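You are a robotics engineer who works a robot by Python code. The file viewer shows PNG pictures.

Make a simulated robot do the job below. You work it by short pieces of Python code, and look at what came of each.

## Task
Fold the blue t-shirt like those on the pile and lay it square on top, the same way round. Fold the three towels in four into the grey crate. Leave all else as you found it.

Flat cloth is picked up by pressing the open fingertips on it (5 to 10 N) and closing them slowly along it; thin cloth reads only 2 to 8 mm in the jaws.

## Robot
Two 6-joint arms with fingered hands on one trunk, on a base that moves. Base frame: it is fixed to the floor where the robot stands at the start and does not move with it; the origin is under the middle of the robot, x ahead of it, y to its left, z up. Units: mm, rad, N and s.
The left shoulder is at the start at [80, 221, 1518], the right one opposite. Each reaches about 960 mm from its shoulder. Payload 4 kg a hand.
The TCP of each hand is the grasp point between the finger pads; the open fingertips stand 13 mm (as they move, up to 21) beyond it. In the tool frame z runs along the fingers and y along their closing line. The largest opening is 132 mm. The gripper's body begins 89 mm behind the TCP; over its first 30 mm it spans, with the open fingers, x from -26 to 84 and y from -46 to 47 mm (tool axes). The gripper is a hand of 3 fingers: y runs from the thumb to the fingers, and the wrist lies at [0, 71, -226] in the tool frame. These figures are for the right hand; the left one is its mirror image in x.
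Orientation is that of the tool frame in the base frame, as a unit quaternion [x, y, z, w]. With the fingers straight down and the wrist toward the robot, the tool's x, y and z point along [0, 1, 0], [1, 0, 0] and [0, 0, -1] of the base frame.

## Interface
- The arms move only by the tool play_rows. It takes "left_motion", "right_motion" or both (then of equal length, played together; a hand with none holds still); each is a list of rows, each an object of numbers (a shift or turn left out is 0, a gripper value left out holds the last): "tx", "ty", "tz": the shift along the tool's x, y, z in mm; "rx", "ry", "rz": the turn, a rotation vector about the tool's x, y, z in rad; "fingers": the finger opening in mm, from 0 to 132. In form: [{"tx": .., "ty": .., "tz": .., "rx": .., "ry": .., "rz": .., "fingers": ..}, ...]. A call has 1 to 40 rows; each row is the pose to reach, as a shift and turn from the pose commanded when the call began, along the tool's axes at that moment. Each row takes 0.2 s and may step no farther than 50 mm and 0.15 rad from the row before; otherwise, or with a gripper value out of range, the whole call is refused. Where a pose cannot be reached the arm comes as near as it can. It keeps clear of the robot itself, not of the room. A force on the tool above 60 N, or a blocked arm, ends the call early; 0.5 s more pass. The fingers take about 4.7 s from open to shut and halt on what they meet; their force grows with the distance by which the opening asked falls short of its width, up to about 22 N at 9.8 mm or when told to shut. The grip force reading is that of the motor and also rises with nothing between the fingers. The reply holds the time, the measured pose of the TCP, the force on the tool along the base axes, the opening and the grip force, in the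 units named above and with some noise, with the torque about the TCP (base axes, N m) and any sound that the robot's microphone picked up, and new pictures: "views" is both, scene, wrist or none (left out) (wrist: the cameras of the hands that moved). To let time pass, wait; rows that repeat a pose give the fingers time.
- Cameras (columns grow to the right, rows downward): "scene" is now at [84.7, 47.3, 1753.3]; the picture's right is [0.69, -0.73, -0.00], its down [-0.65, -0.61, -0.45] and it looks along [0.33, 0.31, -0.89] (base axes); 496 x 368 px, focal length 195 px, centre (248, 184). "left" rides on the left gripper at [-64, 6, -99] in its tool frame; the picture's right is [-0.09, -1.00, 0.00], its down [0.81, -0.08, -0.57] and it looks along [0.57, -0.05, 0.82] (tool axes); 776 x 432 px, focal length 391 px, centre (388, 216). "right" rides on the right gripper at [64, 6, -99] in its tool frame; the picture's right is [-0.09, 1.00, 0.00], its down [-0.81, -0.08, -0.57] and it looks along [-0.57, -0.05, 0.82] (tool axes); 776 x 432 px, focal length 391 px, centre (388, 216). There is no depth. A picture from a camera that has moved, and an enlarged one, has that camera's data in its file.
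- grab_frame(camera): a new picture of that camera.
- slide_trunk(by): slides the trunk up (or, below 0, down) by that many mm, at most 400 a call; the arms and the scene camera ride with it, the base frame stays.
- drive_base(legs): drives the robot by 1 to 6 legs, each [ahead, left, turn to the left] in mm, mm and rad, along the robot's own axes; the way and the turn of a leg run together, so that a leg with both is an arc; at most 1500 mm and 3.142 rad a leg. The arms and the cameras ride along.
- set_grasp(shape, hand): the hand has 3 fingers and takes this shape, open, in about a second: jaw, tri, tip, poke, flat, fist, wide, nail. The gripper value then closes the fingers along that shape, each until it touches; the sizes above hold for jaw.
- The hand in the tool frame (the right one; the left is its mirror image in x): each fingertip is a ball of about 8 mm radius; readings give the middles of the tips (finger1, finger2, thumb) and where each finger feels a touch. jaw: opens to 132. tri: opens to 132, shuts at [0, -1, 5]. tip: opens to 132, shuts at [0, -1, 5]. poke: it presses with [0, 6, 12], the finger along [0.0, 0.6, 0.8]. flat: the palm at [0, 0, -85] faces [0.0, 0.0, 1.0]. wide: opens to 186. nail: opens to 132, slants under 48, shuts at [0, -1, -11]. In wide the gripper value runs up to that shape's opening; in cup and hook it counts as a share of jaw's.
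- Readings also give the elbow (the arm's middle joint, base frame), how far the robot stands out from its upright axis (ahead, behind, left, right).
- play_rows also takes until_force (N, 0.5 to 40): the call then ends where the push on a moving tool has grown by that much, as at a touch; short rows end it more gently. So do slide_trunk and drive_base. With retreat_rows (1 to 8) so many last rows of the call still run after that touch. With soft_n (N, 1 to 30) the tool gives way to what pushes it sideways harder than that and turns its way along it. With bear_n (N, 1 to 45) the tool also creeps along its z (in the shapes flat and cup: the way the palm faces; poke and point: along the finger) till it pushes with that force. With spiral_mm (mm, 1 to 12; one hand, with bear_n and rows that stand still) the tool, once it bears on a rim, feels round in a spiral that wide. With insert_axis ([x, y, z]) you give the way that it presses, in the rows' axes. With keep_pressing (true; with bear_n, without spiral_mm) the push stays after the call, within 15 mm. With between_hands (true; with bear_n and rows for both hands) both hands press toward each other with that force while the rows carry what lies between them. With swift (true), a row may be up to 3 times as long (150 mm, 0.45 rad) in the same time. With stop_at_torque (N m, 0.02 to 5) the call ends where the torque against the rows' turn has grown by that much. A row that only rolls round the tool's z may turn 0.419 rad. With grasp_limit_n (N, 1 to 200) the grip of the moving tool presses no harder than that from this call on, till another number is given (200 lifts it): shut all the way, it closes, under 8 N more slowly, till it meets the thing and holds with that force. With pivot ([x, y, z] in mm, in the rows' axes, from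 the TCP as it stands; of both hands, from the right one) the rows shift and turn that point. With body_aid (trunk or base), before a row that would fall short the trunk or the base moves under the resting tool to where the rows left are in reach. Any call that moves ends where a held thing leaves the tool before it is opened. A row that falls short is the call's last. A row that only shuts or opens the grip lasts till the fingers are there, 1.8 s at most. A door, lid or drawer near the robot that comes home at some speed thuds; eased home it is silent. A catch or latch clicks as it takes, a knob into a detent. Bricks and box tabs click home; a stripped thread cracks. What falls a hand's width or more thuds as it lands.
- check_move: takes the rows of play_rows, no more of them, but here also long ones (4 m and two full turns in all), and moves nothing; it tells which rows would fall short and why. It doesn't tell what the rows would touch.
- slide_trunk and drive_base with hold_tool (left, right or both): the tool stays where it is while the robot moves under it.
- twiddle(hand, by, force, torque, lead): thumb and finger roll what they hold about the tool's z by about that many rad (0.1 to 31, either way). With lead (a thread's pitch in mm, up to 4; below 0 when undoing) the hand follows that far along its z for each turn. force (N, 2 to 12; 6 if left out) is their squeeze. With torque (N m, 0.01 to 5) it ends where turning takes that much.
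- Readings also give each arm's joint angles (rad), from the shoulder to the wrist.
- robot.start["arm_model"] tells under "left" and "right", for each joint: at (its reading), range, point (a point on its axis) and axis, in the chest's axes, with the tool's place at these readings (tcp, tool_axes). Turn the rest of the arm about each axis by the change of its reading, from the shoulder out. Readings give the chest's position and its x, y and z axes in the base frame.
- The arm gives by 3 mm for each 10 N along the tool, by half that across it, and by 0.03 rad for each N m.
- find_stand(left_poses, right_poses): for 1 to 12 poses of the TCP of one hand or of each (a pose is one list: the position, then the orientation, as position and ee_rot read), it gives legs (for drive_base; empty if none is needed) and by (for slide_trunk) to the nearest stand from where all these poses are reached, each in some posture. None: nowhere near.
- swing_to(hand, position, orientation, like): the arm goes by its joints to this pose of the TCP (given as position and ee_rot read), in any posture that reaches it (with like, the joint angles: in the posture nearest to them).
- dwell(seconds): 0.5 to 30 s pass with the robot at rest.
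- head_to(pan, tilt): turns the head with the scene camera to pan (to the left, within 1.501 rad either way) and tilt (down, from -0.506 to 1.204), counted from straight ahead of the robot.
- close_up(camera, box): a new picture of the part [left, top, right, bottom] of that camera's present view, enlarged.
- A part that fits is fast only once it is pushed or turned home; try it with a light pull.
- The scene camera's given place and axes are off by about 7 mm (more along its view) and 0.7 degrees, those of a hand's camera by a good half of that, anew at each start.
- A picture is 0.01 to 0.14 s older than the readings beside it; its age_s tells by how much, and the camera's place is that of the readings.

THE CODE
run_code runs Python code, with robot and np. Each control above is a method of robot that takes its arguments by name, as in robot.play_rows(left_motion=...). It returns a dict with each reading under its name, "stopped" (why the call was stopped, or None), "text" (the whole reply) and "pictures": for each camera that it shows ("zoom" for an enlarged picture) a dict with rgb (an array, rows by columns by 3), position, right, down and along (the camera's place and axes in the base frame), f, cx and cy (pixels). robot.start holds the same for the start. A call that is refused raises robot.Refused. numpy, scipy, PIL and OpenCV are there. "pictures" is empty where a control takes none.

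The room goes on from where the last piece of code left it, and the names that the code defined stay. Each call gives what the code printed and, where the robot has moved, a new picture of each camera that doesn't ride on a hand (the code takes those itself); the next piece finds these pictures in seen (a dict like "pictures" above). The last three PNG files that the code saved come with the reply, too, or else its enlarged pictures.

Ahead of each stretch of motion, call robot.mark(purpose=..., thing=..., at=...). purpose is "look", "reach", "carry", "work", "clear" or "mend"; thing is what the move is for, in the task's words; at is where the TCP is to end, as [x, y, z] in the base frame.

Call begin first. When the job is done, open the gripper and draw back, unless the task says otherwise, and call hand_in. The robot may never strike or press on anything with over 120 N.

Request:
begin()

```text
The code runs in /workdir/runs/start0.
t: 0.0
left_position: [728.2, 221.6, 986.6]
left_ee_rot: [0.685, 0.685, 0.175, 0.175]
left_force: [0.0, 0.0, 0.0]
left_ft_torque: [0.0, 0.0, 0.0]
left_width: 131.9
left_gripper_force: 0.0
left_shape: jaw
left_fingertips: [[-12.0, 74.3, 5.0], [12.3, 73.5, 4.9], [0.2, -74.9, 3.8]]
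left_joint angles: [0.0, 0.641, 0.0, 0.988, 0.0, -1.824, 0.0]
left_elbow: [334.0, 221.0, 1240.0]
right_position: [564.7, 57.2, 950.3]
right_ee_rot: [0.707, 0.707, -0.001, 0.0]
right_force: [0.0, 0.0, 0.0]
right_ft_torque: [0.0, 0.0, 0.0]
right_width: 131.9
right_gripper_force: 0.1
right_shape: jaw
right_fingertips: [[12.2, 74.2, 4.7], [-11.9, 74.0, 5.7], [0.5, -75.1, 4.1]]
right_joint angles: [-0.466, 0.763, 0.0, 0.639, 0.326, -2.021, 0.515]
right_elbow: [336.0, -92.0, 1273.0]
trunk travel left (down, up): [-770.0, 70.0]
robot x, y, heading: [1.9, 2.9, 0.002]
stands out: [810.0, 290.0, 290.0, 320.0]
chest position: [5.4, 1.2, 1517.7]
chest axes: [[1.0, 0.0, -0.0035], [0.0, 1.0, -0.0008], [0.0035, 0.0008, 1.0]]
head pan, tilt: [0.757, 1.101]
at 0 s; pictures: scene
```

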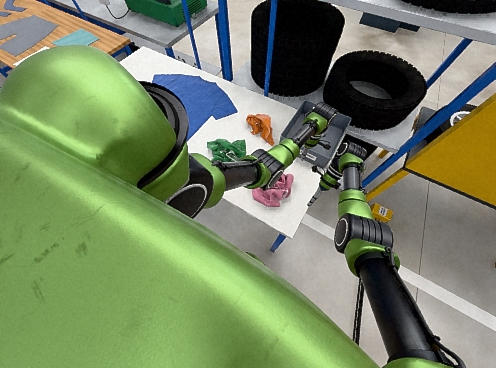

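```python
import numpy as np, json
from PIL import Image
s=robot.start
print([k for k in s])
print(s['arm_model'])
for k,v in s['pictures'].items():
    print(k,{a:(b if a!='rgb' else b.shape) for a,b in v.items()})
def save(p,name,scale=1):
    im=Image.fromarray(np.asarray(p['rgb']).astype(np.uint8))
    if scale!=1: im=im.resize((int(im.width*scale),int(im.height*scale)),Image.LANCZOS)
    im.save(name)
r=robot.close_up(camera='scene',box=[100,20,380,240])
print(r['text'])
for k,v in r['pictures'].items():
    print(k,{a:(b if a!='rgb' else b.shape) for a,b in v.items()})
save(r['pictures']['zoom'],'z0.png')
l=robot.grab_frame(camera='left'); save(l['pictures']['left'],'l0.png')
rr=robot.grab_frame(camera='right'); save(rr['pictures']['right'],'r0.png')
```

```text
['stopped', 'text', 't', 'left_position', 'left_ee_rot', 'left_force', 'left_ft_torque', 'left_width', 'left_gripper_force', 'left_shape', 'left_fingertips', 'left_joint angles', 'left_elbow', 'right_position', 'right_ee_rot', 'right_force', 'right_ft_torque', 'right_width', 'right_gripper_force', 'right_shape', 'right_fingertips', 'right_joint angles', 'right_elbow', 'trunk travel left (down, up)', 'robot x, y, heading', 'stands out', 'chest position', 'chest axes', 'head pan, tilt', 'pictures', 'arm_model']
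{'left': {'at': [-0.00017, 0.64019, 0.0, 0.98733, -0.00035, -1.82335, 0.0], 'range': [[-1.8675, 1.8675], [-1.15192, 2.16421], [0.0, 0.0], [0.03491, 2.56563], [-2.86234, 2.86234], [-2.00713, 2.00713], [-3.00197, 3.00197]], 'point': [[74.3, 219.5, 104.2], [74.6, 219.6, 0.6], [142.1, 219.7, -89.4], [330.0, 219.8, -276.6], [441.6, 219.8, -307.9], [673.7, 219.7, -293.9], [660.3, 219.8, -362.6]], 'axis': [[-0.0035, -0.0008, 1.0], [-0.0002, -1.0, -0.0008], [0.0, 0.0, 0.0], [-0.0002, -1.0, -0.0008], [-0.9982, 0.0003, -0.0601], [-0.0002, -1.0, -0.0012], [0.1912, -0.0012, 0.9816]], 'slides': [False, False, False, False, False, False, False], 'tcp': [721.2, 220.0, -525.5], 'tool_axes': [[0.0002, 1.0, 0.0012], [0.8748, -0.0008, 0.4845], [0.4845, 0.001, -0.8748]]}, 'right': {'at': [-0.46583, 0.76341, 0.0, 0.63844, 0.32603, -2.02179, 0.5154], 'range': [[-1.8675, 1.8675], [-1.15192, 2.16421], [0.0, 0.0], [0.03491, 2.56563], [-2.86234, 2.86234], [-2.00713, 2.00713], [-3.00197, 3.00197]], 'point': [[74.3, -222.1, 103.8], [74.6, -222.1, 0.2], [144.4, -187.1, -80.8], [331.6, -93.1, -243.5], [422.5, -47.4, -298.9], [627.5, 55.6, -337.2], [582.8, 55.6, -391.1]], 'axis': [[0.0035, 0.0008, -1.0], [0.4492, -0.8934, 0.0009], [0.0, 0.0, 0.0], [0.4492, -0.8934, 0.0009], [0.8813, 0.4429, -0.1647], [0.3785, -0.8703, -0.3151], [-0.6388, 0.0007, -0.7694]], 'slides': [False, False, False, False, False, False, False], 'tcp': [557.9, 55.7, -563.2], 'tool_axes': [[0.0008, 1.0, 0.0003], [1.0, -0.0008, 0.0053], [0.0053, 0.0003, -1.0]]}}
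scene {'position': array([  84.7,   47.3, 1753.3]), 'right': array([ 0.6869, -0.7267, -0.0018]), 'down': array([-0.6497, -0.613 , -0.4496]), 'along': array([ 0.3256,  0.31  , -0.8932]), 'f': 195.2, 'cx': 248.0, 'cy': 184.0, 'age_s': 0.074, 'rgb': (368, 496, 3)}
right {'position': array([ 570.2,  121.9, 1048.3]), 'right': array([ 0.9956, -0.0932, -0.0017]), 'down': array([-0.0751, -0.813 ,  0.5774]), 'along': array([-0.0551, -0.5748, -0.8164]), 'f': 391.2, 'cx': 388.0, 'cy': 216.0, 'age_s': 0.081, 'rgb': (432, 776, 3)}
left {'position': array([ 685.2,  156.9, 1076.8]), 'right': array([-0.8744, -0.0937, -0.476 ]), 'down': array([-0.3419,  0.8152,  0.4676]), 'along': array([ 0.3441,  0.5716, -0.7449]), 'f': 391.2, 'cx': 388.0, 'cy': 216.0, 'age_s': 0.076, 'rgb': (432, 776, 3)}
1.67 times; it has an f, cx and cy of its own
zoom {'position': array([  84.7,   47.3, 1753.3]), 'right': array([ 0.6869, -0.7267, -0.0018]), 'down': array([-0.6497, -0.613 , -0.4496]), 'along': array([ 0.3256,  0.31  , -0.8932]), 'f': 326.5, 'cx': 261.4, 'cy': 274.3, 'age_s': 0.074, 'rgb': (368, 496, 3)}
at 0 s; pictures: z0.png, l0.png, r0.png
```

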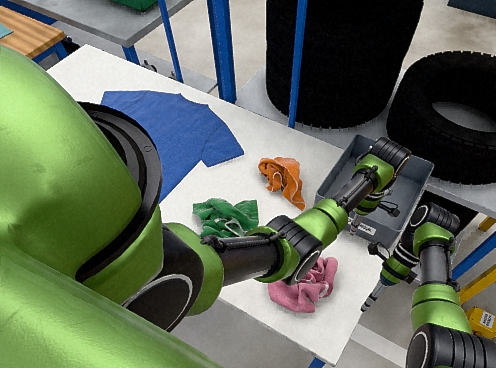

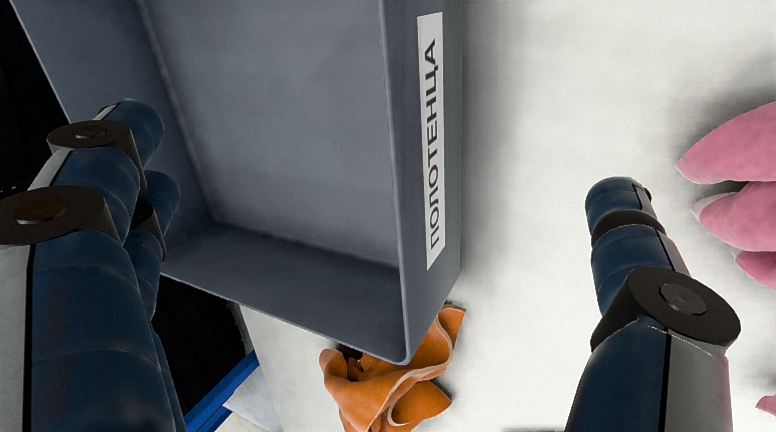

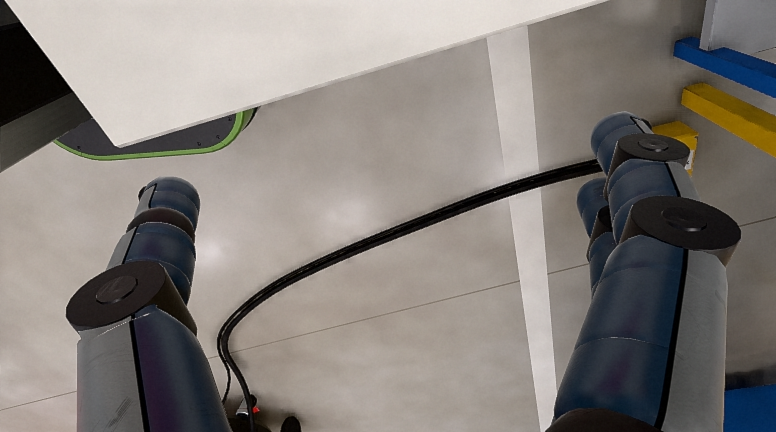

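```python
from scipy.spatial.transform import Rotation as Rot
import cv2
def ray(p,u,v):
    d=np.array(p['along'])+np.array(p['right'])*(u-p['cx'])/p['f']+np.array(p['down'])*(v-p['cy'])/p['f']
    return np.array(p['position'],float),d/np.linalg.norm(d)
def onz(p,u,v,z):
    o,d=ray(p,u,v); return o+d*(z-o[2])/d[2]
def tri(*obs):
    A=np.zeros((3,3));b=np.zeros(3)
    rs=[ray(*o) for o in obs]
    for o,d in rs:
        M=np.eye(3)-np.outer(d,d);A+=M;b+=M@o
    x=np.linalg.solve(A,b)
    return x,[round(float(np.linalg.norm(np.cross(x-o,d))),1) for o,d in rs]
def proj(p,X):
    X=np.asarray(X,float)-np.array(p['position'])
    z=X@np.array(p['along'])
    return np.stack([p['cx']+p['f']*(X@np.array(p['right']))/z,p['cy']+p['f']*(X@np.array(p['down']))/z],-1)
np.set_printoptions(precision=1,suppress=True)
S0=s['pictures']['scene'];R0=rr['pictures']['right'];L0=l['pictures']['left'];Z0=r['pictures']['zoom']
print(tri((S0,293,237),(R0,119,147)))
def zoom(box,name,cam='scene',scale=2):
    p=robot.close_up(camera=cam,box=[int(b) for b in box])['pictures']['zoom']; save(p,name,scale); return p
Za=zoom([220,90,370,260],'za.png')
Zb=zoom([90,30,270,170],'zb.png')
save(S0,'s0.png',2.5)
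```

```text
(array([373.6,  23.8, 800.5]), [1.1, 1.1])
at 0 s; pictures: za.png, zb.png, s0.png
```

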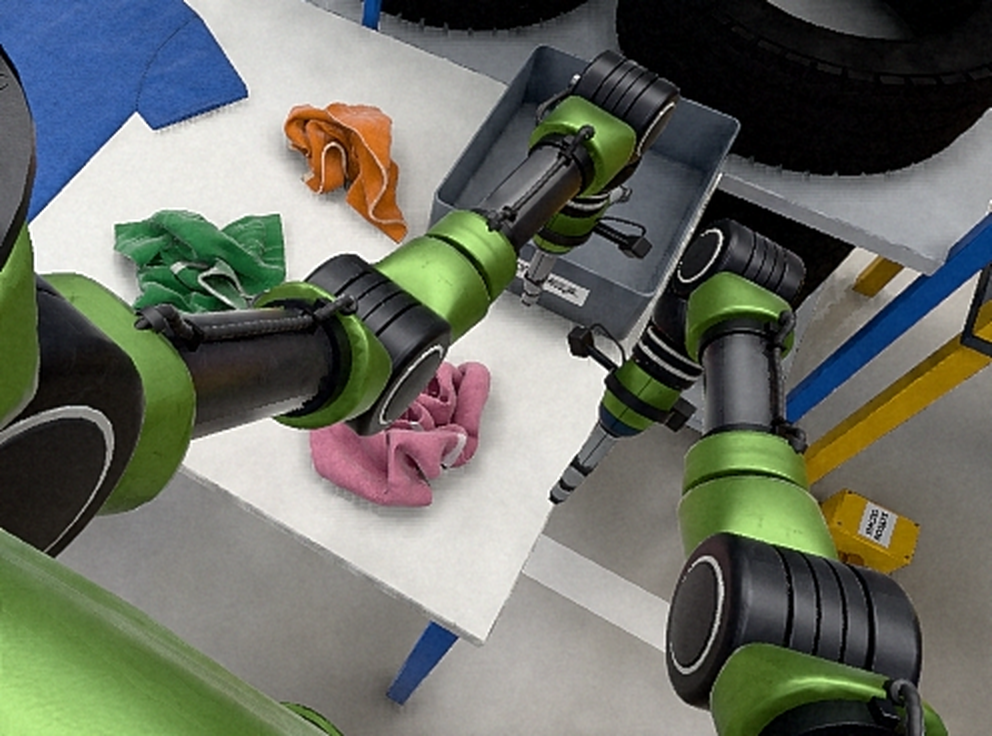

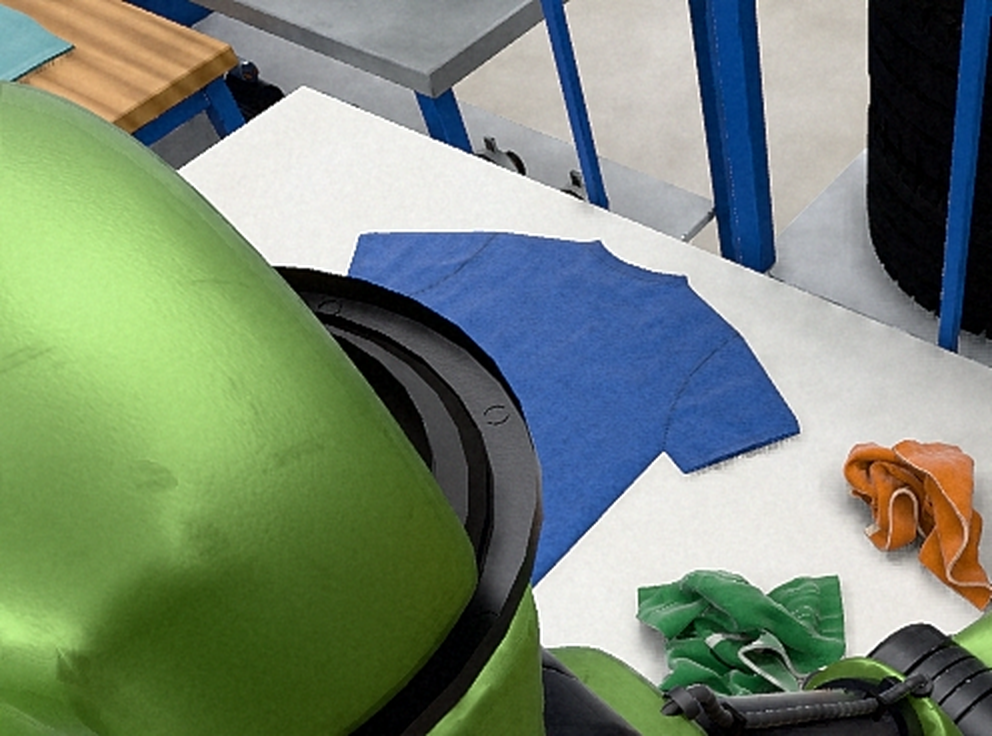

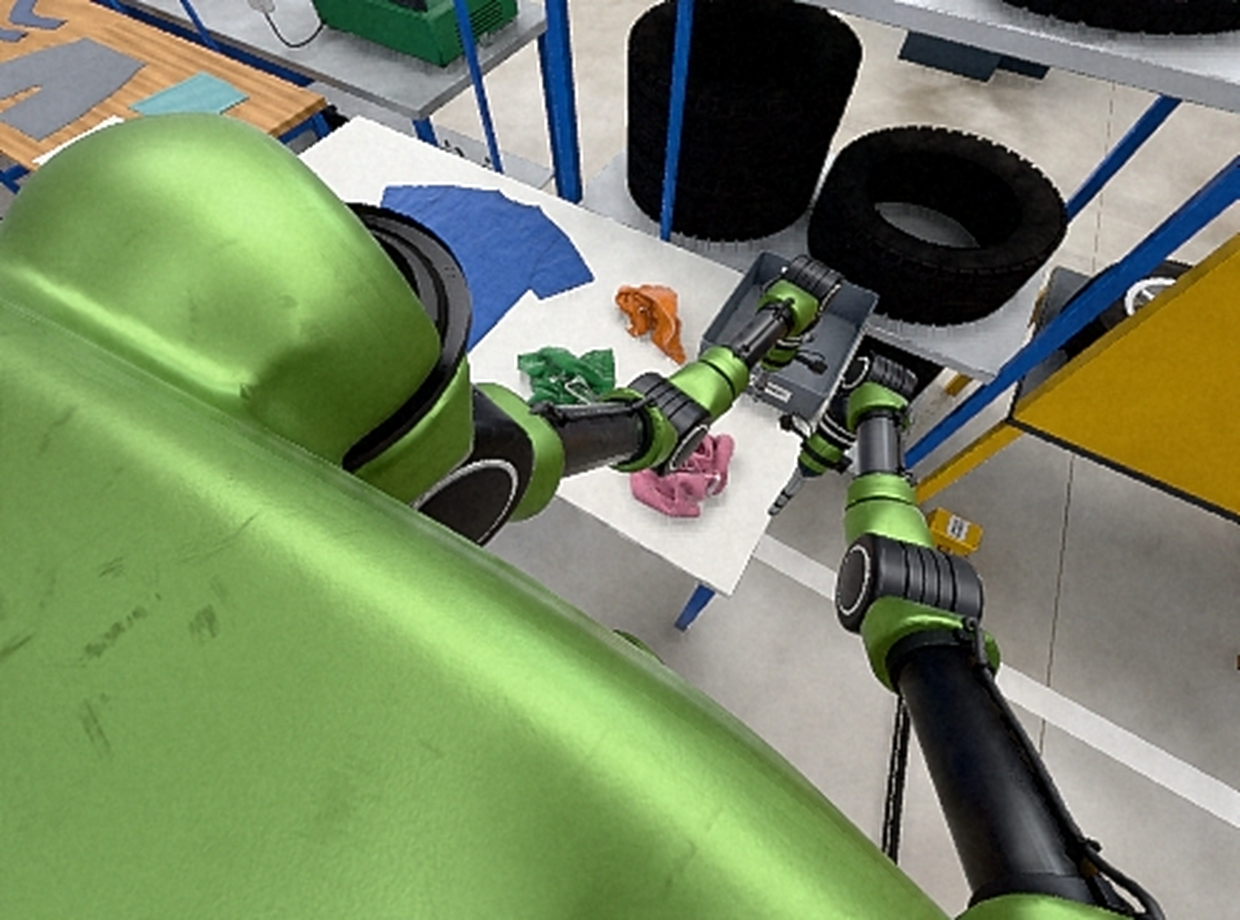

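```python
from PIL import ImageDraw
def topdown(ps,name,xr=(300,1100),yr=(-100,1900),z=800,res=1.5,grid=100,marks=None):
    # image: up = +x, left = +y
    if isinstance(ps,dict): ps=[ps]
    W=int((yr[1]-yr[0])/res);H=int((xr[1]-xr[0])/res)
    yy=yr[1]-np.arange(W)*res; xx=xr[1]-np.arange(H)*res
    X=np.stack(np.broadcast_arrays(xx[:,None],yy[None,:],z*np.ones((H,W))),-1)
    out=np.zeros((H,W,3),np.uint8)
    for p in ps:
        uv=proj(p,X).astype(np.float32)
        dep=(X-np.array(p['position']))@np.array(p['along'])
        rgb=np.asarray(p['rgb']).astype(np.uint8)
        m=(dep>0)&(uv[...,0]>=0)&(uv[...,0]<=rgb.shape[1]-1)&(uv[...,1]>=0)&(uv[...,1]<=rgb.shape[0]-1)
        w=cv2.remap(rgb,uv[...,0]-0.5,uv[...,1]-0.5,cv2.INTER_CUBIC)
        out[m]=w[m]
    im=Image.fromarray(out);d=ImageDraw.Draw(im,'RGBA')
    if grid:
        for x in range(int(np.ceil(xr[0]/grid)*grid),int(xr[1])+1,grid):
            v=(xr[1]-x)/res;d.line([(0,v),(W,v)],fill=(255,0,0,60));d.text((2,v+1),str(x),fill=(255,0,0,255))
        for y in range(int(np.ceil(yr[0]/grid)*grid),int(yr[1])+1,grid):
            u=(yr[1]-y)/res;d.line([(u,0),(u,H)],fill=(255,0,0,60));d.text((u+2,2),str(y),fill=(255,0,0,255))
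    for m in (marks or []):
        u=(yr[1]-m[1])/res;v=(xr[1]-m[0])/res
        d.ellipse([u-3,v-3,u+3,v+3],outline=(255,255,0,255),fill=(255,0,255,255))
    im.save(name);return out
topdown([S0,Za,Zb],'t0.png',xr=(200,1300),yr=(-200,2200),res=1.8);
```

```text
at 0 s; pictures: t0.png
```

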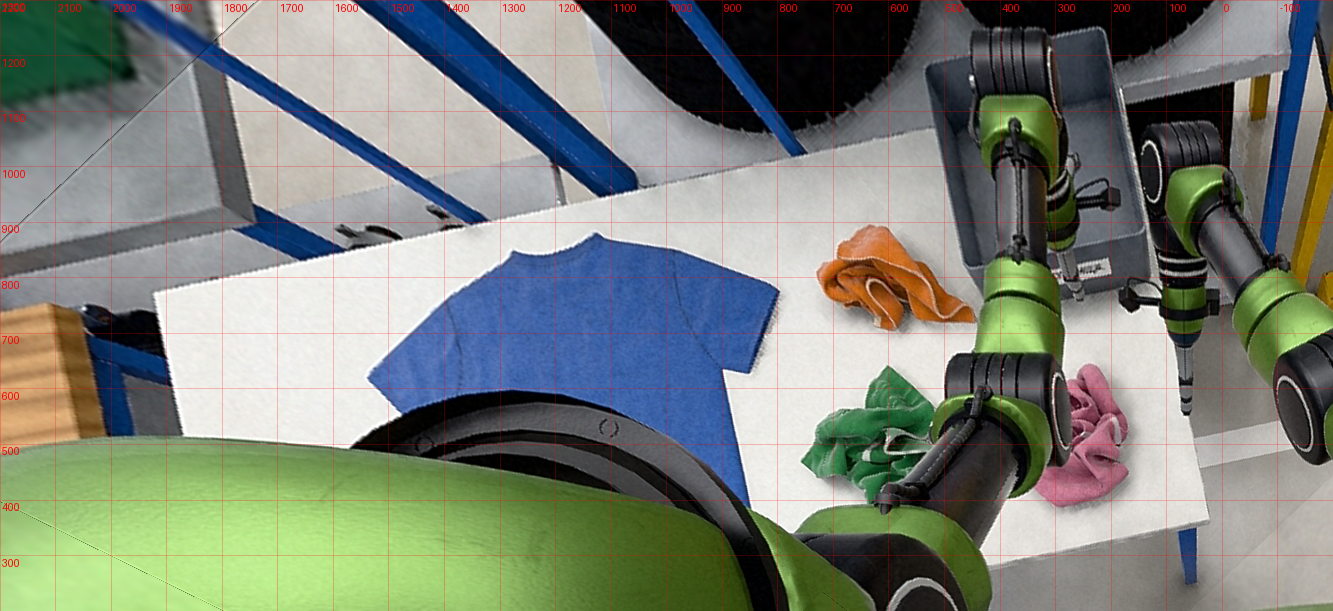

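```python
robot.mark(purpose='look',thing='pile of t-shirts and the way along the table',at=[728,222,987])
r=robot.head_to(pan=1.5,tilt=0.7)
print(r['text'])
S1=r['pictures']['scene'];save(S1,'s1.png',2.5)
```

```text
t: 1.5
left_position: [728.1, 221.7, 986.9]
left_ee_rot: [0.686, 0.685, 0.173, 0.175]
left_force: [0.3, -0.1, 0.3]
left_ft_torque: [0.01, 0.06, 0.0]
left_width: 131.9
left_gripper_force: 0.0
left_shape: jaw
left_fingertips: [[-12.0, 74.3, 5.0], [12.3, 73.5, 4.9], [0.2, -74.9, 3.8]]
left_joint angles: [0.0, 0.641, 0.0, 0.988, 0.0, -1.826, 0.0]
left_elbow: [335.0, 221.0, 1240.0]
right_position: [565.1, 57.0, 950.0]
right_ee_rot: [0.707, 0.707, -0.002, -0.001]
right_force: [-0.2, -0.2, 0.3]
right_ft_torque: [0.04, -0.04, 0.0]
right_width: 131.9
right_gripper_force: 0.1
right_shape: jaw
right_fingertips: [[12.2, 74.2, 4.7], [-11.9, 74.0, 5.7], [0.5, -75.1, 4.1]]
right_joint angles: [-0.466, 0.768, 0.0, 0.628, 0.325, -2.019, 0.513]
right_elbow: [337.0, -92.0, 1274.0]
trunk travel left (down, up): [-770.0, 70.0]
robot x, y, heading: [1.9, 2.9, 0.002]
stands out: [810.0, 290.0, 290.0, 320.0]
chest position: [5.4, 1.2, 1517.7]
chest axes: [[1.0, 0.0, -0.0036], [0.0, 1.0, -0.0008], [0.0036, 0.0008, 1.0]]
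head pan, tilt: [1.501, 0.7]
at 1 s; pictures: scene, s1.png
```

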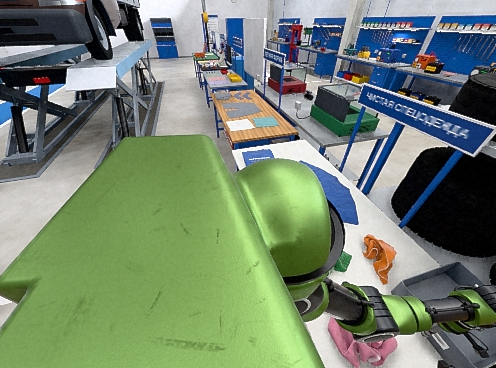

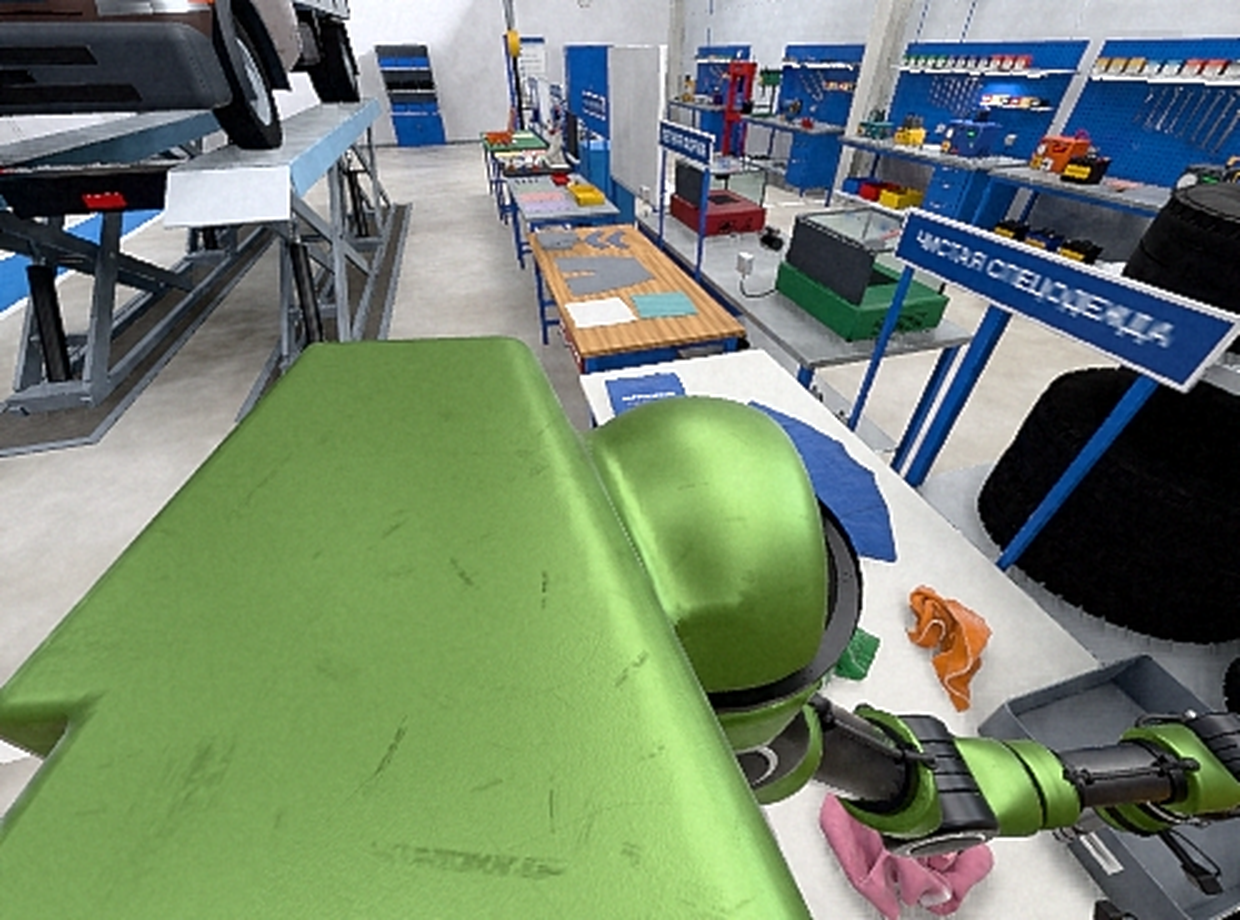

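```python
Zc=zoom([225,130,315,197],'zc.png')
Zd=zoom([376,240,496,368],'zd.png')
topdown([S1,Zc],'t1.png',xr=(-100,1300),yr=(-200,2200),res=1.8);
# crate rim corner (near-left) in left cam and Za
print(tri((L0,408,362),(Za,437/2,196/2)))
```

```text
(array([737.9, 413.3, 904.8]), [3.5, 3.5])
at 1 s; pictures: zc.png, zd.png, t1.png
```

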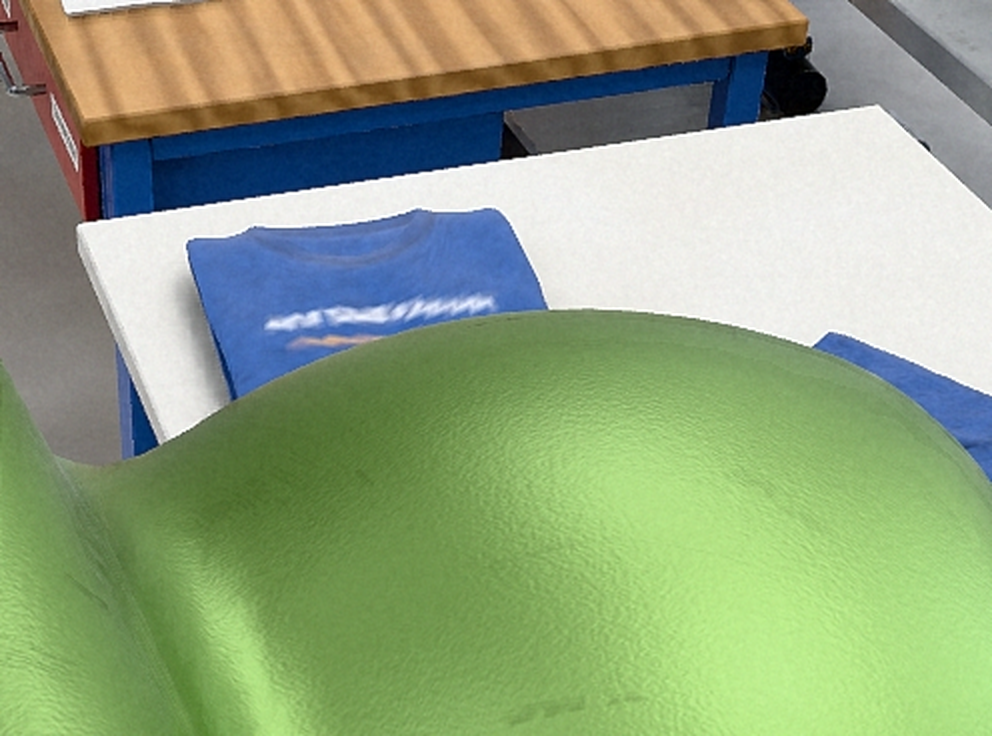

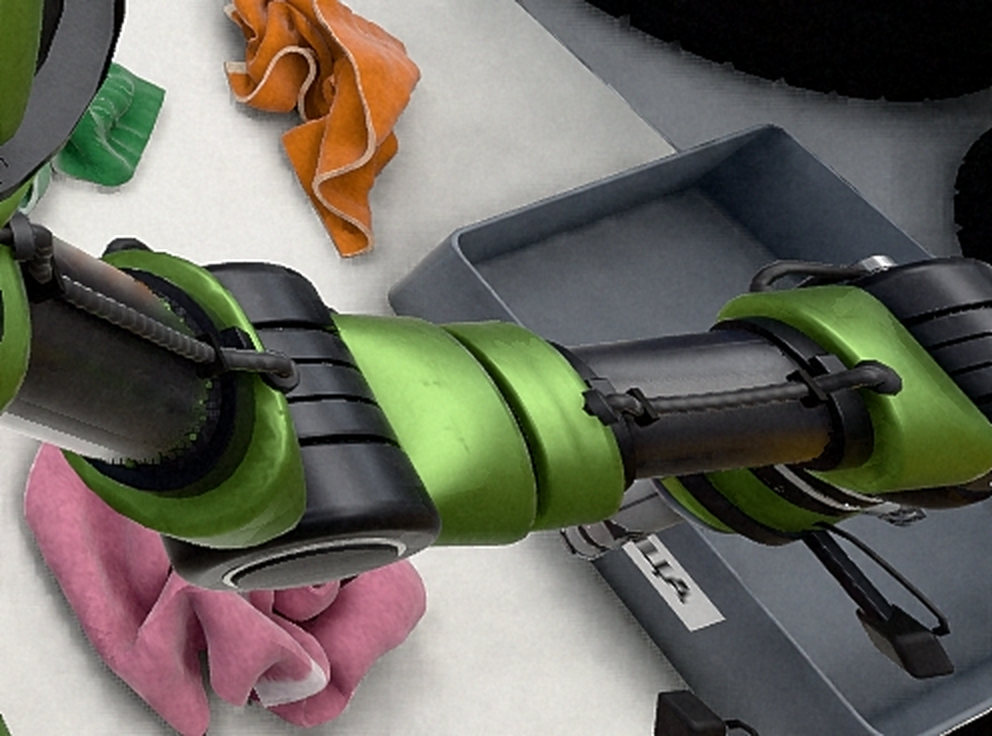

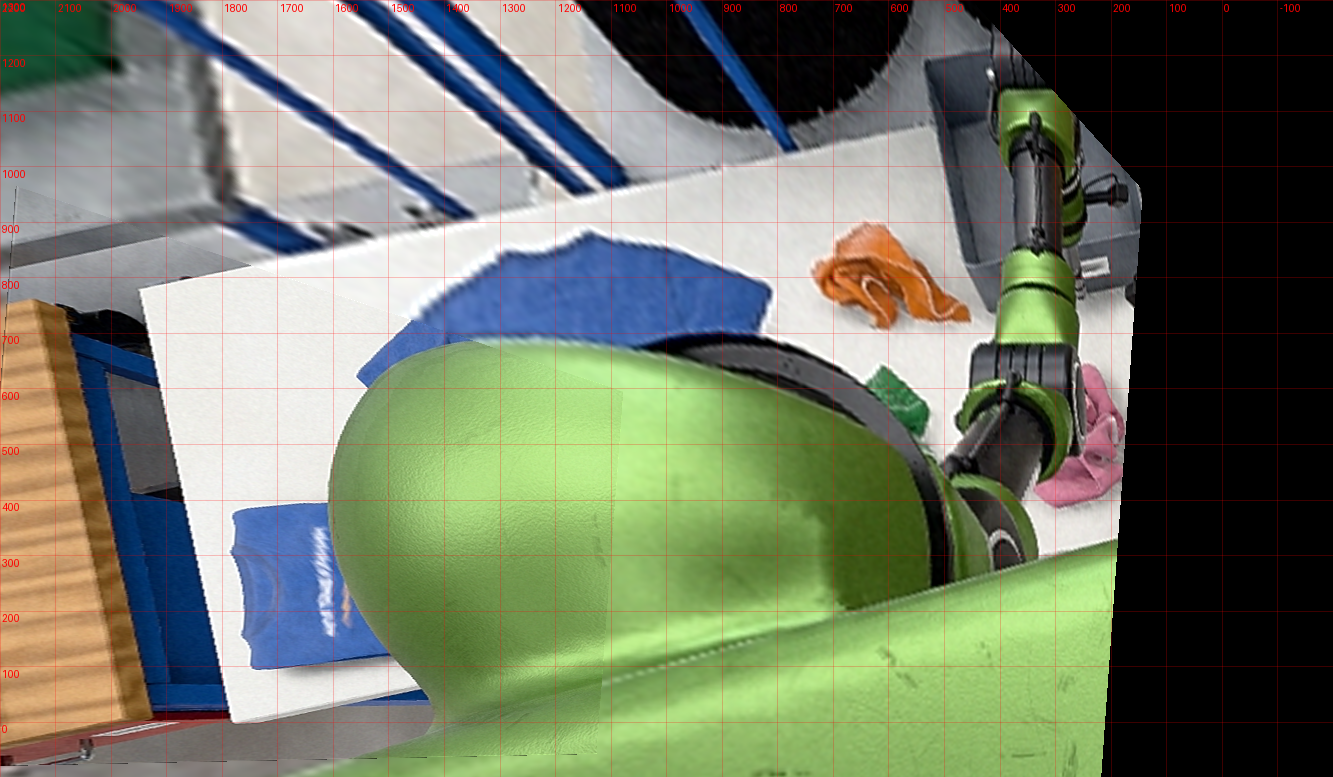

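```python
from scipy.optimize import least_squares
AM=s['arm_model']
IDX=[0,1,3,4,5,6]
def fk_chest(h,q,pts=False):
    m=AM[h];R=np.eye(3);t=np.zeros(3);P=[]
    for i in range(7):
        a=np.array(m['axis'][i]);p=np.array(m['point'][i])
        P.append(R@p+t)
        if np.linalg.norm(a)<.5: continue
        a=a/np.linalg.norm(a);th=q[i]-m['at'][i]
        K=np.array([[0,-a[2],a[1]],[a[2],0,-a[0]],[-a[1],a[0],0]])
        Ri=np.eye(3)+np.sin(th)*K+(1-np.cos(th))*K@K
        t=R@(p-Ri@p)+t;R=R@Ri
    T=R@np.array(m['tcp'])+t;RT=R@np.array(m['tool_axes']).T
    return (T,RT,np.array(P)) if pts else (T,RT)
def ik_chest(h,p,Rm,q0,margin=0.02):
    m=AM[h];lo=np.array([m['range'][i][0]+margin for i in IDX]);hi=np.array([m['range'][i][1]-margin for i in IDX])
    def full(x):
        q=np.zeros(7);q[IDX]=x;return q
    def f(x):
        T,RT=fk_chest(h,full(x));return np.r_[T-p,200*Rot.from_matrix(RT@Rm.T).as_rotvec()]
    x0=np.clip(np.array(q0)[IDX],lo+1e-4,hi-1e-4)
    o=least_squares(f,x0,bounds=(lo,hi),max_nfev=40,xtol=1e-5,ftol=1e-5)
    return full(o.x),float(np.linalg.norm(o.fun))
def Rdown(yaw,tilt=0,tdir=0):
    # tool y points along azimuth yaw; fingers tilted by tilt toward azimuth tdir
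    y=np.array([np.cos(yaw),np.sin(yaw),0]);z=np.array([0,0,-1.]);x=np.cross(y,z)
    R=np.stack([x,y,z],1)
    ax=np.cross(z,[np.cos(tdir),np.sin(tdir),0])
    return Rot.from_rotvec(ax*tilt).as_matrix()@R
import time
t0=time.time()
qn=np.array([0,0.64,0,0.99,0,-1.82,0])
for dz in (-718,-600,-500):
  for yaw in (0,0.8,-0.8,1.57,-1.57,2.3,-2.3):
    row=''
    for x in range(250,951,50):
        best=1e9
        q0=qn.copy();q0[6]=0
        for q7 in (yaw,-yaw):
            q0[6]=q7
            q,e=ik_chest('left',np.array([x,150,dz]),Rdown(yaw),q0);best=min(best,e)
            if best<2:break
        row+='#' if best<2 else '.'
    print(dz,yaw,row)
print(time.time()-t0)
```

```text
-718 0 #...##.........
-718 0.8 #######........
-718 -0.8 ######.........
-718 1.57 ########.......
-718 -1.57 #######........
-718 2.3 #########......
-718 -2.3 ########.......
-600 0 ...............
-600 0.8 .......#.......
-600 -0.8 .......#.......
-600 1.57 #########......
-600 -1.57 .########......
-600 2.3 ##########.....
-600 -2.3 ##########.....
-500 0 ...............
-500 0.8 ...............
-500 -0.8 ...............
-500 1.57 ##########.....
-500 -1.57 ......####.....
-500 2.3 ###########....
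-500 -2.3 ###########....
7.611868143081665
at 1 s; pictures: none, as the robot has not moved
```

```python
def fkJ(h,q):
    m=AM[h];R=np.eye(3);t=np.zeros(3);P=[];A=[]
    for i in IDX:
        a=AX[h][i];p=PT[h][i]
        P.append(R@p+t);A.append(R@a)
        th=q[i]-m['at'][i];K=KK[h][i]
        Ri=np.eye(3)+np.sin(th)*K+(1-np.cos(th))*KK2[h][i]
        t=R@(p-Ri@p)+t;R=R@Ri
    T=R@TC[h]+t;RT=R@TA[h]
    P=np.array(P);A=np.array(A)
    J=np.vstack([np.cross(A,T-P).T,200*A.T])
    return T,RT,J,P
AX={};PT={};KK={};KK2={};TC={};TA={};LO={};HI={}
for h in AM:
    m=AM[h];AX[h]=[np.array(a)/max(np.linalg.norm(a),1e-9) for a in m['axis']];PT[h]=[np.array(p) for p in m['point']]
    KK[h]=[np.array([[0,-a[2],a[1]],[a[2],0,-a[0]],[-a[1],a[0],0]]) for a in AX[h]];KK2[h]=[K@K for K in KK[h]]
    TC[h]=np.array(m['tcp']);TA[h]=Rot.from_matrix(np.array(m['tool_axes']).T).as_matrix()
    LO[h]=np.array([m['range'][i][0] for i in IDX]);HI[h]=np.array([m['range'][i][1] for i in IDX])
def rv(R):
    c=np.clip((np.trace(R)-1)/2,-1,1);a=np.arccos(c);v=np.array([R[2,1]-R[1,2],R[0,2]-R[2,0],R[1,0]-R[0,1]])
    n=np.linalg.norm(v)
    return v/n*a if n>1e-9 else v*0
def ik(h,p,Rm,q0,margin=0.04,it=40):
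    q=np.array(q0,float).copy()
    for k in range(it):
        T,RT,J,P=fkJ(h,q);e=np.r_[p-T,200*rv(Rm@RT.T)]
        if np.linalg.norm(e)<0.3:break
        dq=np.linalg.solve(J.T@J+100*np.eye(6),J.T@e);mx=np.abs(dq).max()
        if mx>0.4:dq*=0.4/mx
        q[IDX]=np.clip(q[IDX]+dq,LO[h]+margin,HI[h]-margin)
    return q,float(np.linalg.norm(e)),P
def ikbest(h,p,Rm):
    best=None
    for q7 in (0,1.6,-1.6):
        q0=np.array([0,0.8,0,0.8,0,-1.4,q7])
        q,e,P=ik(h,p,Rm,q0)
        if best is None or e<best[1]:best=(q,e,P)
        if e<1:break
    return best
t0=time.time()
print('x from 200 step 50')
for dz in (-718,-570,-470,-400):
  for tilt in (0,0.35,0.6):
   for yaw in (1.57,2.3,-1.57):
    row='';el=[]
    for x in range(200,1051,50):
        q,e,P=ikbest('left',np.array([x,150,dz]),Rdown(yaw,tilt,0))
        row+='#' if e<2 else '.'
        if e<2: el.append(P[2][2]-dz)
    print(dz,tilt,yaw,row,'min elbow over table',round(min(el)) if el else None)
print(time.time()-t0)
```

```text
x from 200 step 50
-718 0 1.57 #########......... min elbow over table 342
-718 0 2.3 ##########........ min elbow over table 342
-718 0 -1.57 ########.......... min elbow over table 342
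-718 0.35 1.57 ##########........ min elbow over table 342
-718 0.35 2.3 ##########........ min elbow over table 342
-718 0.35 -1.57 #########......... min elbow over table 342
-718 0.6 1.57 ##########........ min elbow over table 342
-718 0.6 2.3 #.########........ min elbow over table 342
-718 0.6 -1.57 ##########........ min elbow over table 342
-570 0 1.57 ###########....... min elbow over table 194
-570 0 2.3 ############...... min elbow over table 194
-570 0 -1.57 .....#####........ min elbow over table 198
-570 0.35 1.57 ############...... min elbow over table 194
-570 0.35 2.3 #############..... min elbow over table 194
-570 0.35 -1.57 ..##########...... min elbow over table 194
-570 0.6 1.57 #############..... min elbow over table 194
-570 0.6 2.3 #############..... min elbow over table 194
-570 0.6 -1.57 ..##########...... min elbow over table 194
-470 0 1.57 .###########...... min elbow over table 94
-470 0 2.3 ..###########..... min elbow over table 94
-470 0 -1.57 .........##....... min elbow over table 189
-470 0.35 1.57 ..###########..... min elbow over table 94
-470 0.35 2.3 ..############.... min elbow over table 94
-470 0.35 -1.57 .....########..... min elbow over table 94
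-470 0.6 1.57 ..############.... min elbow over table 94
-470 0.6 2.3 .#############.... min elbow over table 94
-470 0.6 -1.57 ...###########.... min elbow over table 94
-400 0 1.57 ........####...... min elbow over table 88
-400 0 2.3 ....#########..... min elbow over table 24
-400 0 -1.57 ..........##...... min elbow over table 174
-400 0.35 1.57 ....##########.... min elbow over table 24
-400 0.35 2.3 .....#########.... min elbow over table 24
-400 0.35 -1.57 ........#####..... min elbow over table 60
-400 0.6 1.57 ....##########.... min elbow over table 24
-400 0.6 2.3 .....##########... min elbow over table 24
-400 0.6 -1.57 ....##########.... min elbow over table 24
4.350158929824829
at 1 s; pictures: none, as the robot has not moved
```

```python
from scipy.interpolate import PchipInterpolator, CubicSpline
ST=dict(r) if 'left_position' in r else None
ST=dict(robot.start); ST.update({k:v for k,v in r.items() if k not in('pictures','text')})
def upd(r):
    for k,v in r.items():
        if k not in('pictures','text'): ST[k]=v
    return r
def cur(h): return np.array(ST[h+'_position'],float),Rot.from_quat(ST[h+'_ee_rot']).as_matrix()
def brief(r=None):
    if r is not None and r.get('stopped'): print('STOPPED:',r['stopped'])
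    for h in('left','right'):
        print(h,'pos',np.round(ST[h+'_position'],1),'T',np.round(toT(ST[h+'_position']),1),'F',ST[h+'_force'],'w',ST[h+'_width'],'gf',ST[h+'_gripper_force'],'q',ST[h+'_joint angles'])
    print('t',ST['t'],'base',ST['robot x, y, heading'],'chest z',ST['chest position'][2])
TH=0.2105
def Rz(a): return np.array([[np.cos(a),-np.sin(a),0],[np.sin(a),np.cos(a),0],[0,0,1.]])
def toT(p): return Rz(-TH)@np.asarray(p,float)
def frT(p): return Rz(TH)@np.asarray(p,float)
def frR(p):
    x,y,a=ST['robot x, y, heading'];return Rz(a)@np.asarray(p,float)+[x,y,0]
def toR(p):
    x,y,a=ST['robot x, y, heading'];return Rz(-a)@(np.asarray(p,float)-[x,y,0])
def rows_of(h,poses,start=None):
    p0,R0=start or cur(h);out=[]
    for p,R,f in poses:
        t=R0.T@(np.asarray(p)-p0);w=Rot.from_matrix(R0.T@R).as_rotvec()
        d=dict(tx=t[0],ty=t[1],tz=t[2],rx=w[0],ry=w[1],rz=w[2])
        if f is not None:d['fingers']=float(np.clip(f,0,132))
        out.append({k:round(float(v),4) for k,v in d.items()})
    return out
def curve(h,keys,us=None,start=None):
    # keys: list of (pos,R,fingers or None); returns function of u in 0..1
    p0,R0=start or cur(h)
    P=[p0];Q=[Rot.from_matrix(R0).as_quat()];F=[ST[h+'_width']];usef=any(k[2] is not None for k in keys)
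    for p,R,f in keys:
        P.append(np.asarray(p,float) if p is not None else P[-1])
        q=Rot.from_matrix(R).as_quat() if R is not None else Q[-1]
        if q@Q[-1]<0:q=-q
        Q.append(q);F.append(f if f is not None else F[-1])
    P=np.array(P);Q=np.array(Q)
    if us is None:
        d=[max(np.linalg.norm(P[i+1]-P[i]),300*2*np.arccos(min(1,abs(Q[i]@Q[i+1]))),1e-3) for i in range(len(P)-1)]
        us=np.r_[0,np.cumsum(d)];us=us/us[-1]
    else: us=np.r_[0,us]
    fp=PchipInterpolator(us,P);fq=PchipInterpolator(us,Q);ff=PchipInterpolator(us,F)
    return lambda u:(fp(u),Rot.from_quat(fq(u)).as_matrix(),float(ff(u)) if usef else None)
def ease(x,a=0.2):
    # trapezoid speed profile
    v=1/(1-a)
    return np.where(x<a,v*x*x/(2*a),np.where(x>1-a,1-v*(1-x)**2/(2*a),v*(x-a/2)))
def sample(cs,step=40,rstep=0.13,nmin=2,a=0.2):
    for N in range(nmin,400):
        U=np.clip(ease(np.arange(N+1)/N,a),0,1);ok=True;out={}
        for h,c in cs.items():
            ps=[c(u) for u in U];out[h]=ps[1:]
            for i in range(N):
                if np.linalg.norm(ps[i+1][0]-ps[i][0])>step or np.linalg.norm(rv(ps[i+1][1]@ps[i][1].T))>rstep: ok=False;break
            if not ok:break
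        if ok:return out
def plan(left=None,right=None,us=None,step=40,rstep=0.13,nmin=2,starts=None,a=0.2):
    cs={h:curve(h,k,us,(starts or {}).get(h)) for h,k in(('left',left),('right',right)) if k}
    return sample(cs,step,rstep,nmin,a)
def check(pl):
    N=len(next(iter(pl.values())));idx=np.unique(np.round(np.linspace(0,N-1,min(N,40))).astype(int))
    r=robot.check_move(**{h+'_motion':rows_of(h,[ps[i] for i in idx]) for h,ps in pl.items()});return r['text']
def play(pl,quiet=False,**kw):
    N=len(next(iter(pl.values())));nc=int(np.ceil(N/40));b=np.round(np.linspace(0,N,nc+1)).astype(int)
    for c in range(nc):
        r=upd(robot.play_rows(**{h+'_motion':rows_of(h,ps[b[c]:b[c+1]]) for h,ps in pl.items()},**kw))
        if r.get('stopped'):break
    if not quiet: brief(r)
    return r
def Rr(yaw,tilt=0,tdir=0): # robot-relative
    return Rz(ST['robot x, y, heading'][2])@Rdown(yaw,tilt,tdir)
def RT_(yaw,tilt=0,tdir=0): return Rz(TH)@Rdown(yaw,tilt,tdir)
pl=plan(left=[(frR([430,520,1060]),Rr(1.9),60)],right=[(frR([430,-420,1060]),Rr(-1.9),60)],step=45)
print(len(pl['left']));print(check(pl))
```

```text
21
left hand would fall short: row 6, 7, 8, 9, 10, 11, 12, 13, 14, 15, 16, 17, 18, 19, 20, 21 (row 6: joint 5 at its end (1 is at the shoulder); short by 10.0 mm and 0.035 rad; no clear posture reaches the last pose from here; it does with the base -141.0 mm ahead and 141.0 to the left; it does with the tool turned by [0.471, -0.227, 0.0] rad about the base axes; with body_aid the robot looks for a place from which the rows are in reach)
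right hand would fall short: row 2, 3, 4, 5, 6, 7, 8, 9, 10, 11, 12, 13, 14, 15, 16, 17, 18, 19, 20, 21 (row 2: joint 5 at its end (1 is at the shoulder); short by 12.0 mm and 0.035 rad; no clear posture reaches the last pose from here; it does with the base -71.0 mm ahead and -71.0 to the left; it does with the tool turned by [-0.087, -0.244, 0.0] rad about the base axes; with body_aid the robot looks for a place from which the rows are in reach)
left fingertips at the last pose, as now bent (base frame): [[416.0, 596.0, 1056.0], [393.0, 588.0, 1056.0], [453.0, 451.0, 1057.0]]
right fingertips at the last pose, as now bent (base frame): [[417.0, -491.0, 1056.0], [395.0, -483.0, 1055.0], [454.0, -346.0, 1057.0]]
at 1 s; pictures: scene
```

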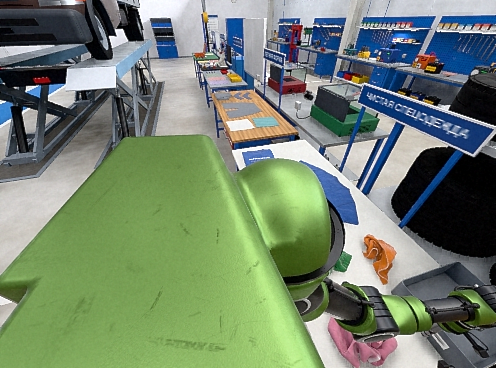

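```python
def chest():
    return np.array(ST['chest position'],float),np.array(ST['chest axes'],float).T
def sim(pl,ch=None,q0=None,verbose=True):
    c,C=ch or chest();res={}
    for h,ps in pl.items():
        q=np.array((q0 or {}).get(h,ST[h+'_joint angles']),float);errs=[];Q=[];PP=[]
        for p,R,f in ps:
            q,e,P=ik(h,C.T@(np.asarray(p)-c),C.T@R,q,margin=0.02);errs.append(e);Q.append(q.copy());PP.append(P@C.T+c)
        res[h]=(np.array(errs),np.array(Q),np.array(PP))
        if verbose:
            Q=np.array(Q)
            print(h,'n',len(ps),'maxerr %.1f at %d'%(max(errs),int(np.argmax(errs))),'q end',np.round(Q[-1],2).tolist(),'q6min %.2f'%Q[:,5].min(),'elbow zmin %.0f'%np.array(PP)[:,2,2].min())
    return res
pl=plan(left=[(frR([600,380,990]),Rr(1.5,0.3,0.3),None),(frR([440,520,990]),Rr(2.7),None)],right=[(frR([520,-200,960]),Rr(-1.4),None),(frR([440,-420,990]),Rr(-2.5),None)],us=[0.5,1],step=48,rstep=0.145)
sim(pl);print(check(pl))
```

```text
left n 28 maxerr 0.2 at 24 q end [0.84, 0.19, 0.0, 1.67, 0.66, -1.61, 1.97] q6min -1.90 elbow zmin 1157
right n 28 maxerr 21.4 at 4 q end [0.66, 0.03, 0.0, 1.85, 0.67, -1.65, 1.98] q6min -1.99 elbow zmin 1144
right hand would fall short: row 2, 3, 4, 5, 6, 7, 8, 9, 10, 11, 12, 13, 14, 15, 16, 17, 18, 19, 20, 21 (row 2: joint 5 at its end (1 is at the shoulder); short by 6.0 mm and 0.035 rad; another posture of the arm reaches the last pose; with body_aid the robot looks for a place from which the rows are in reach)
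left fingertips at the last pose, as now bent (base frame): [[377.0, 565.0, 986.0], [367.0, 543.0, 986.0], [507.0, 491.0, 987.0]]
right fingertips at the last pose, as now bent (base frame): [[388.0, -471.0, 985.0], [374.0, -452.0, 985.0], [500.0, -372.0, 987.0]]
at 1 s; pictures: scene
```

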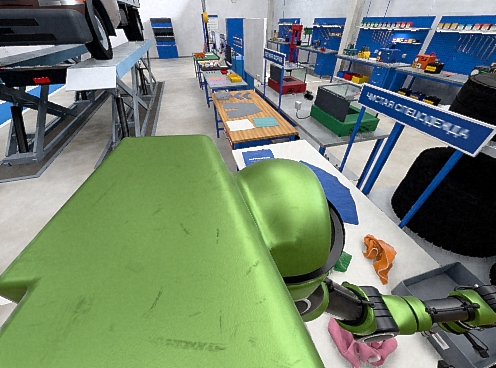

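```python
def jcurve(h,p,R,f=None,seed=None,via=None):
    c,C=chest();q0=np.array(ST[h+'_joint angles'],float)
    q1,e,_=ik(h,C.T@(np.asarray(p)-c),C.T@R,seed if seed is not None else q0,margin=0.02,it=100)
    assert e<2,('ik',h,e,q1)
    p0,R0=cur(h);T0,RT0=fk_chest(h,q0);dp=p0-(C@T0+c);dR=rv(R0@(C@RT0).T);w0=ST[h+'_width']
    def fn(u):
        T,RT=fk_chest(h,q0+(q1-q0)*u)
        lift=np.array([0,0,(via or 0)*np.sin(np.pi*u)])
        return C@T+c+dp*(1-u)+lift,Rot.from_rotvec(dR*(1-u)).as_matrix()@C@RT,(None if f is None else w0+(f-w0)*u)
    return fn
cs={'left':jcurve('left',frR([440,520,990]),Rr(2.7),70,seed=[0.84,0.19,0,1.67,0.66,-1.61,1.97]),
    'right':jcurve('right',frR([440,-420,990]),Rr(-2.5),70,seed=[0.66,0.03,0,1.85,0.67,-1.65,1.98])}
pl=sample(cs,48,0.145)
sim(pl);print(check(pl))
for h in pl: print(h,np.array([p for p,_,_ in pl[h]])[::3])
```

```text
left n 24 maxerr 0.3 at 21 q end [0.84, 0.19, 0.0, 1.67, 0.66, -1.61, 1.97] q6min -1.81 elbow zmin 1156
right n 24 maxerr 1.8 at 0 q end [0.66, 0.04, 0.0, 1.85, 0.67, -1.65, 1.98] q6min -1.99 elbow zmin 1144
every row is in reach
left fingertips at the last pose, as now bent (base frame): [[377.0, 565.0, 986.0], [367.0, 543.0, 986.0], [507.0, 491.0, 987.0]]
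right fingertips at the last pose, as now bent (base frame): [[388.0, -471.0, 985.0], [374.0, -452.0, 985.0], [500.0, -372.0, 987.0]]
left [[728.  224.8 986.8]
 [722.7 270.5 985.8]
 [697.2 351.7 983.7]
 [653.6 422.5 981.3]
 [598.4 475.6 978.9]
 [539.1 508.9 978.3]
 [482.9 523.4 981.7]
 [447.1 524.3 988.3]]
right [[ 566.9   53.9  949.5]
 [ 589.7    5.8  943.4]
 [ 612.8  -88.7  936.7]
 [ 610.3 -183.6  936.1]
 [ 584.9 -268.6  941.2]
 [ 542.5 -337.9  952.2]
 [ 490.3 -388.2  969.4]
 [ 450.3 -412.6  986.3]]
at 1 s; pictures: scene
```

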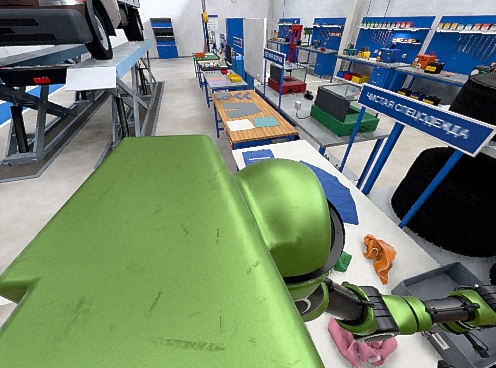

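```python
for uv in [(367,198),(405,169),(405,165),(495,207)]:
    print(uv,onz(S0,*uv,20),onz(S0,*uv,150))
```

```text
(367, 198) [1390.  -283.8   20. ] [1292.1 -259.   150. ]
(405, 169) [1954.8 -410.9   20. ] [1814.6 -376.6  150. ]
(405, 165) [2002.2 -390.3   20. ] [1858.4 -357.5  150. ]
(495, 207) [ 2128.3 -1198.6    20. ] [ 1975.  -1105.2   150. ]
at 1 s; pictures: none, as the robot has not moved
```

```python
robot.mark(purpose='reach',thing='blue t-shirt',at=frR([440,520,990]).tolist())
r=play(pl)
if not r['stopped']:
    robot.mark(purpose='reach',thing='blue t-shirt',at=frT([470,1600,990]).tolist())
    r=upd(robot.drive_base(legs=[[0,300,0.2085],[0,780,0]]));brief(r)
    r=upd(robot.head_to(pan=0.1,tilt=1.05))
    S2=r['pictures']['scene'];save(S2,'s2.png',2.5)
    L2=robot.grab_frame(camera='left')['pictures']['left'];save(L2,'l2.png')
    R2=robot.grab_frame(camera='right')['pictures']['right'];save(R2,'r2.png')
    print(toT(ST['robot x, y, heading'][:2]+[0]),ST['stands out'])
```

```text
left pos [438.7 522.2 991.3] T [538.1 419.  991.3] F [-0.5, -1.2, 0.9] w 70.7 gf 0.2 q [0.845, 0.173, 0.0, 1.691, 0.663, -1.614, 1.969]
right pos [ 440.6 -416.9  990.4] T [ 343.8 -499.8  990.4] F [-0.6, -0.8, 0.3] w 72.4 gf 0.0 q [0.67, 0.028, 0.0, 1.864, 0.677, -1.658, 1.969]
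t 7.5 base [1.9, 2.9, 0.002] chest z 1517.7
left pos [ 135.1 1658.5  991.3] T [ 478.7 1593.7  991.3] F [0.1, -1.5, 1.5] w 70.7 gf 0.0 q [0.845, 0.175, 0.0, 1.689, 0.663, -1.614, 1.967]
right pos [329.  739.3 990.4] T [476.2 654.2 990.4] F [-0.4, -1.2, -0.1] w 72.4 gf 0.0 q [0.672, 0.026, 0.0, 1.868, 0.677, -1.66, 1.969]
t 13.9 base [-186.3, 1058.3, 0.21] chest z 1517.7
[  38.9 1074.1    0. ] [510.0, 290.0, 620.0, 520.0]
at 16 s; pictures: scene, s2.png, l2.png, r2.png
```

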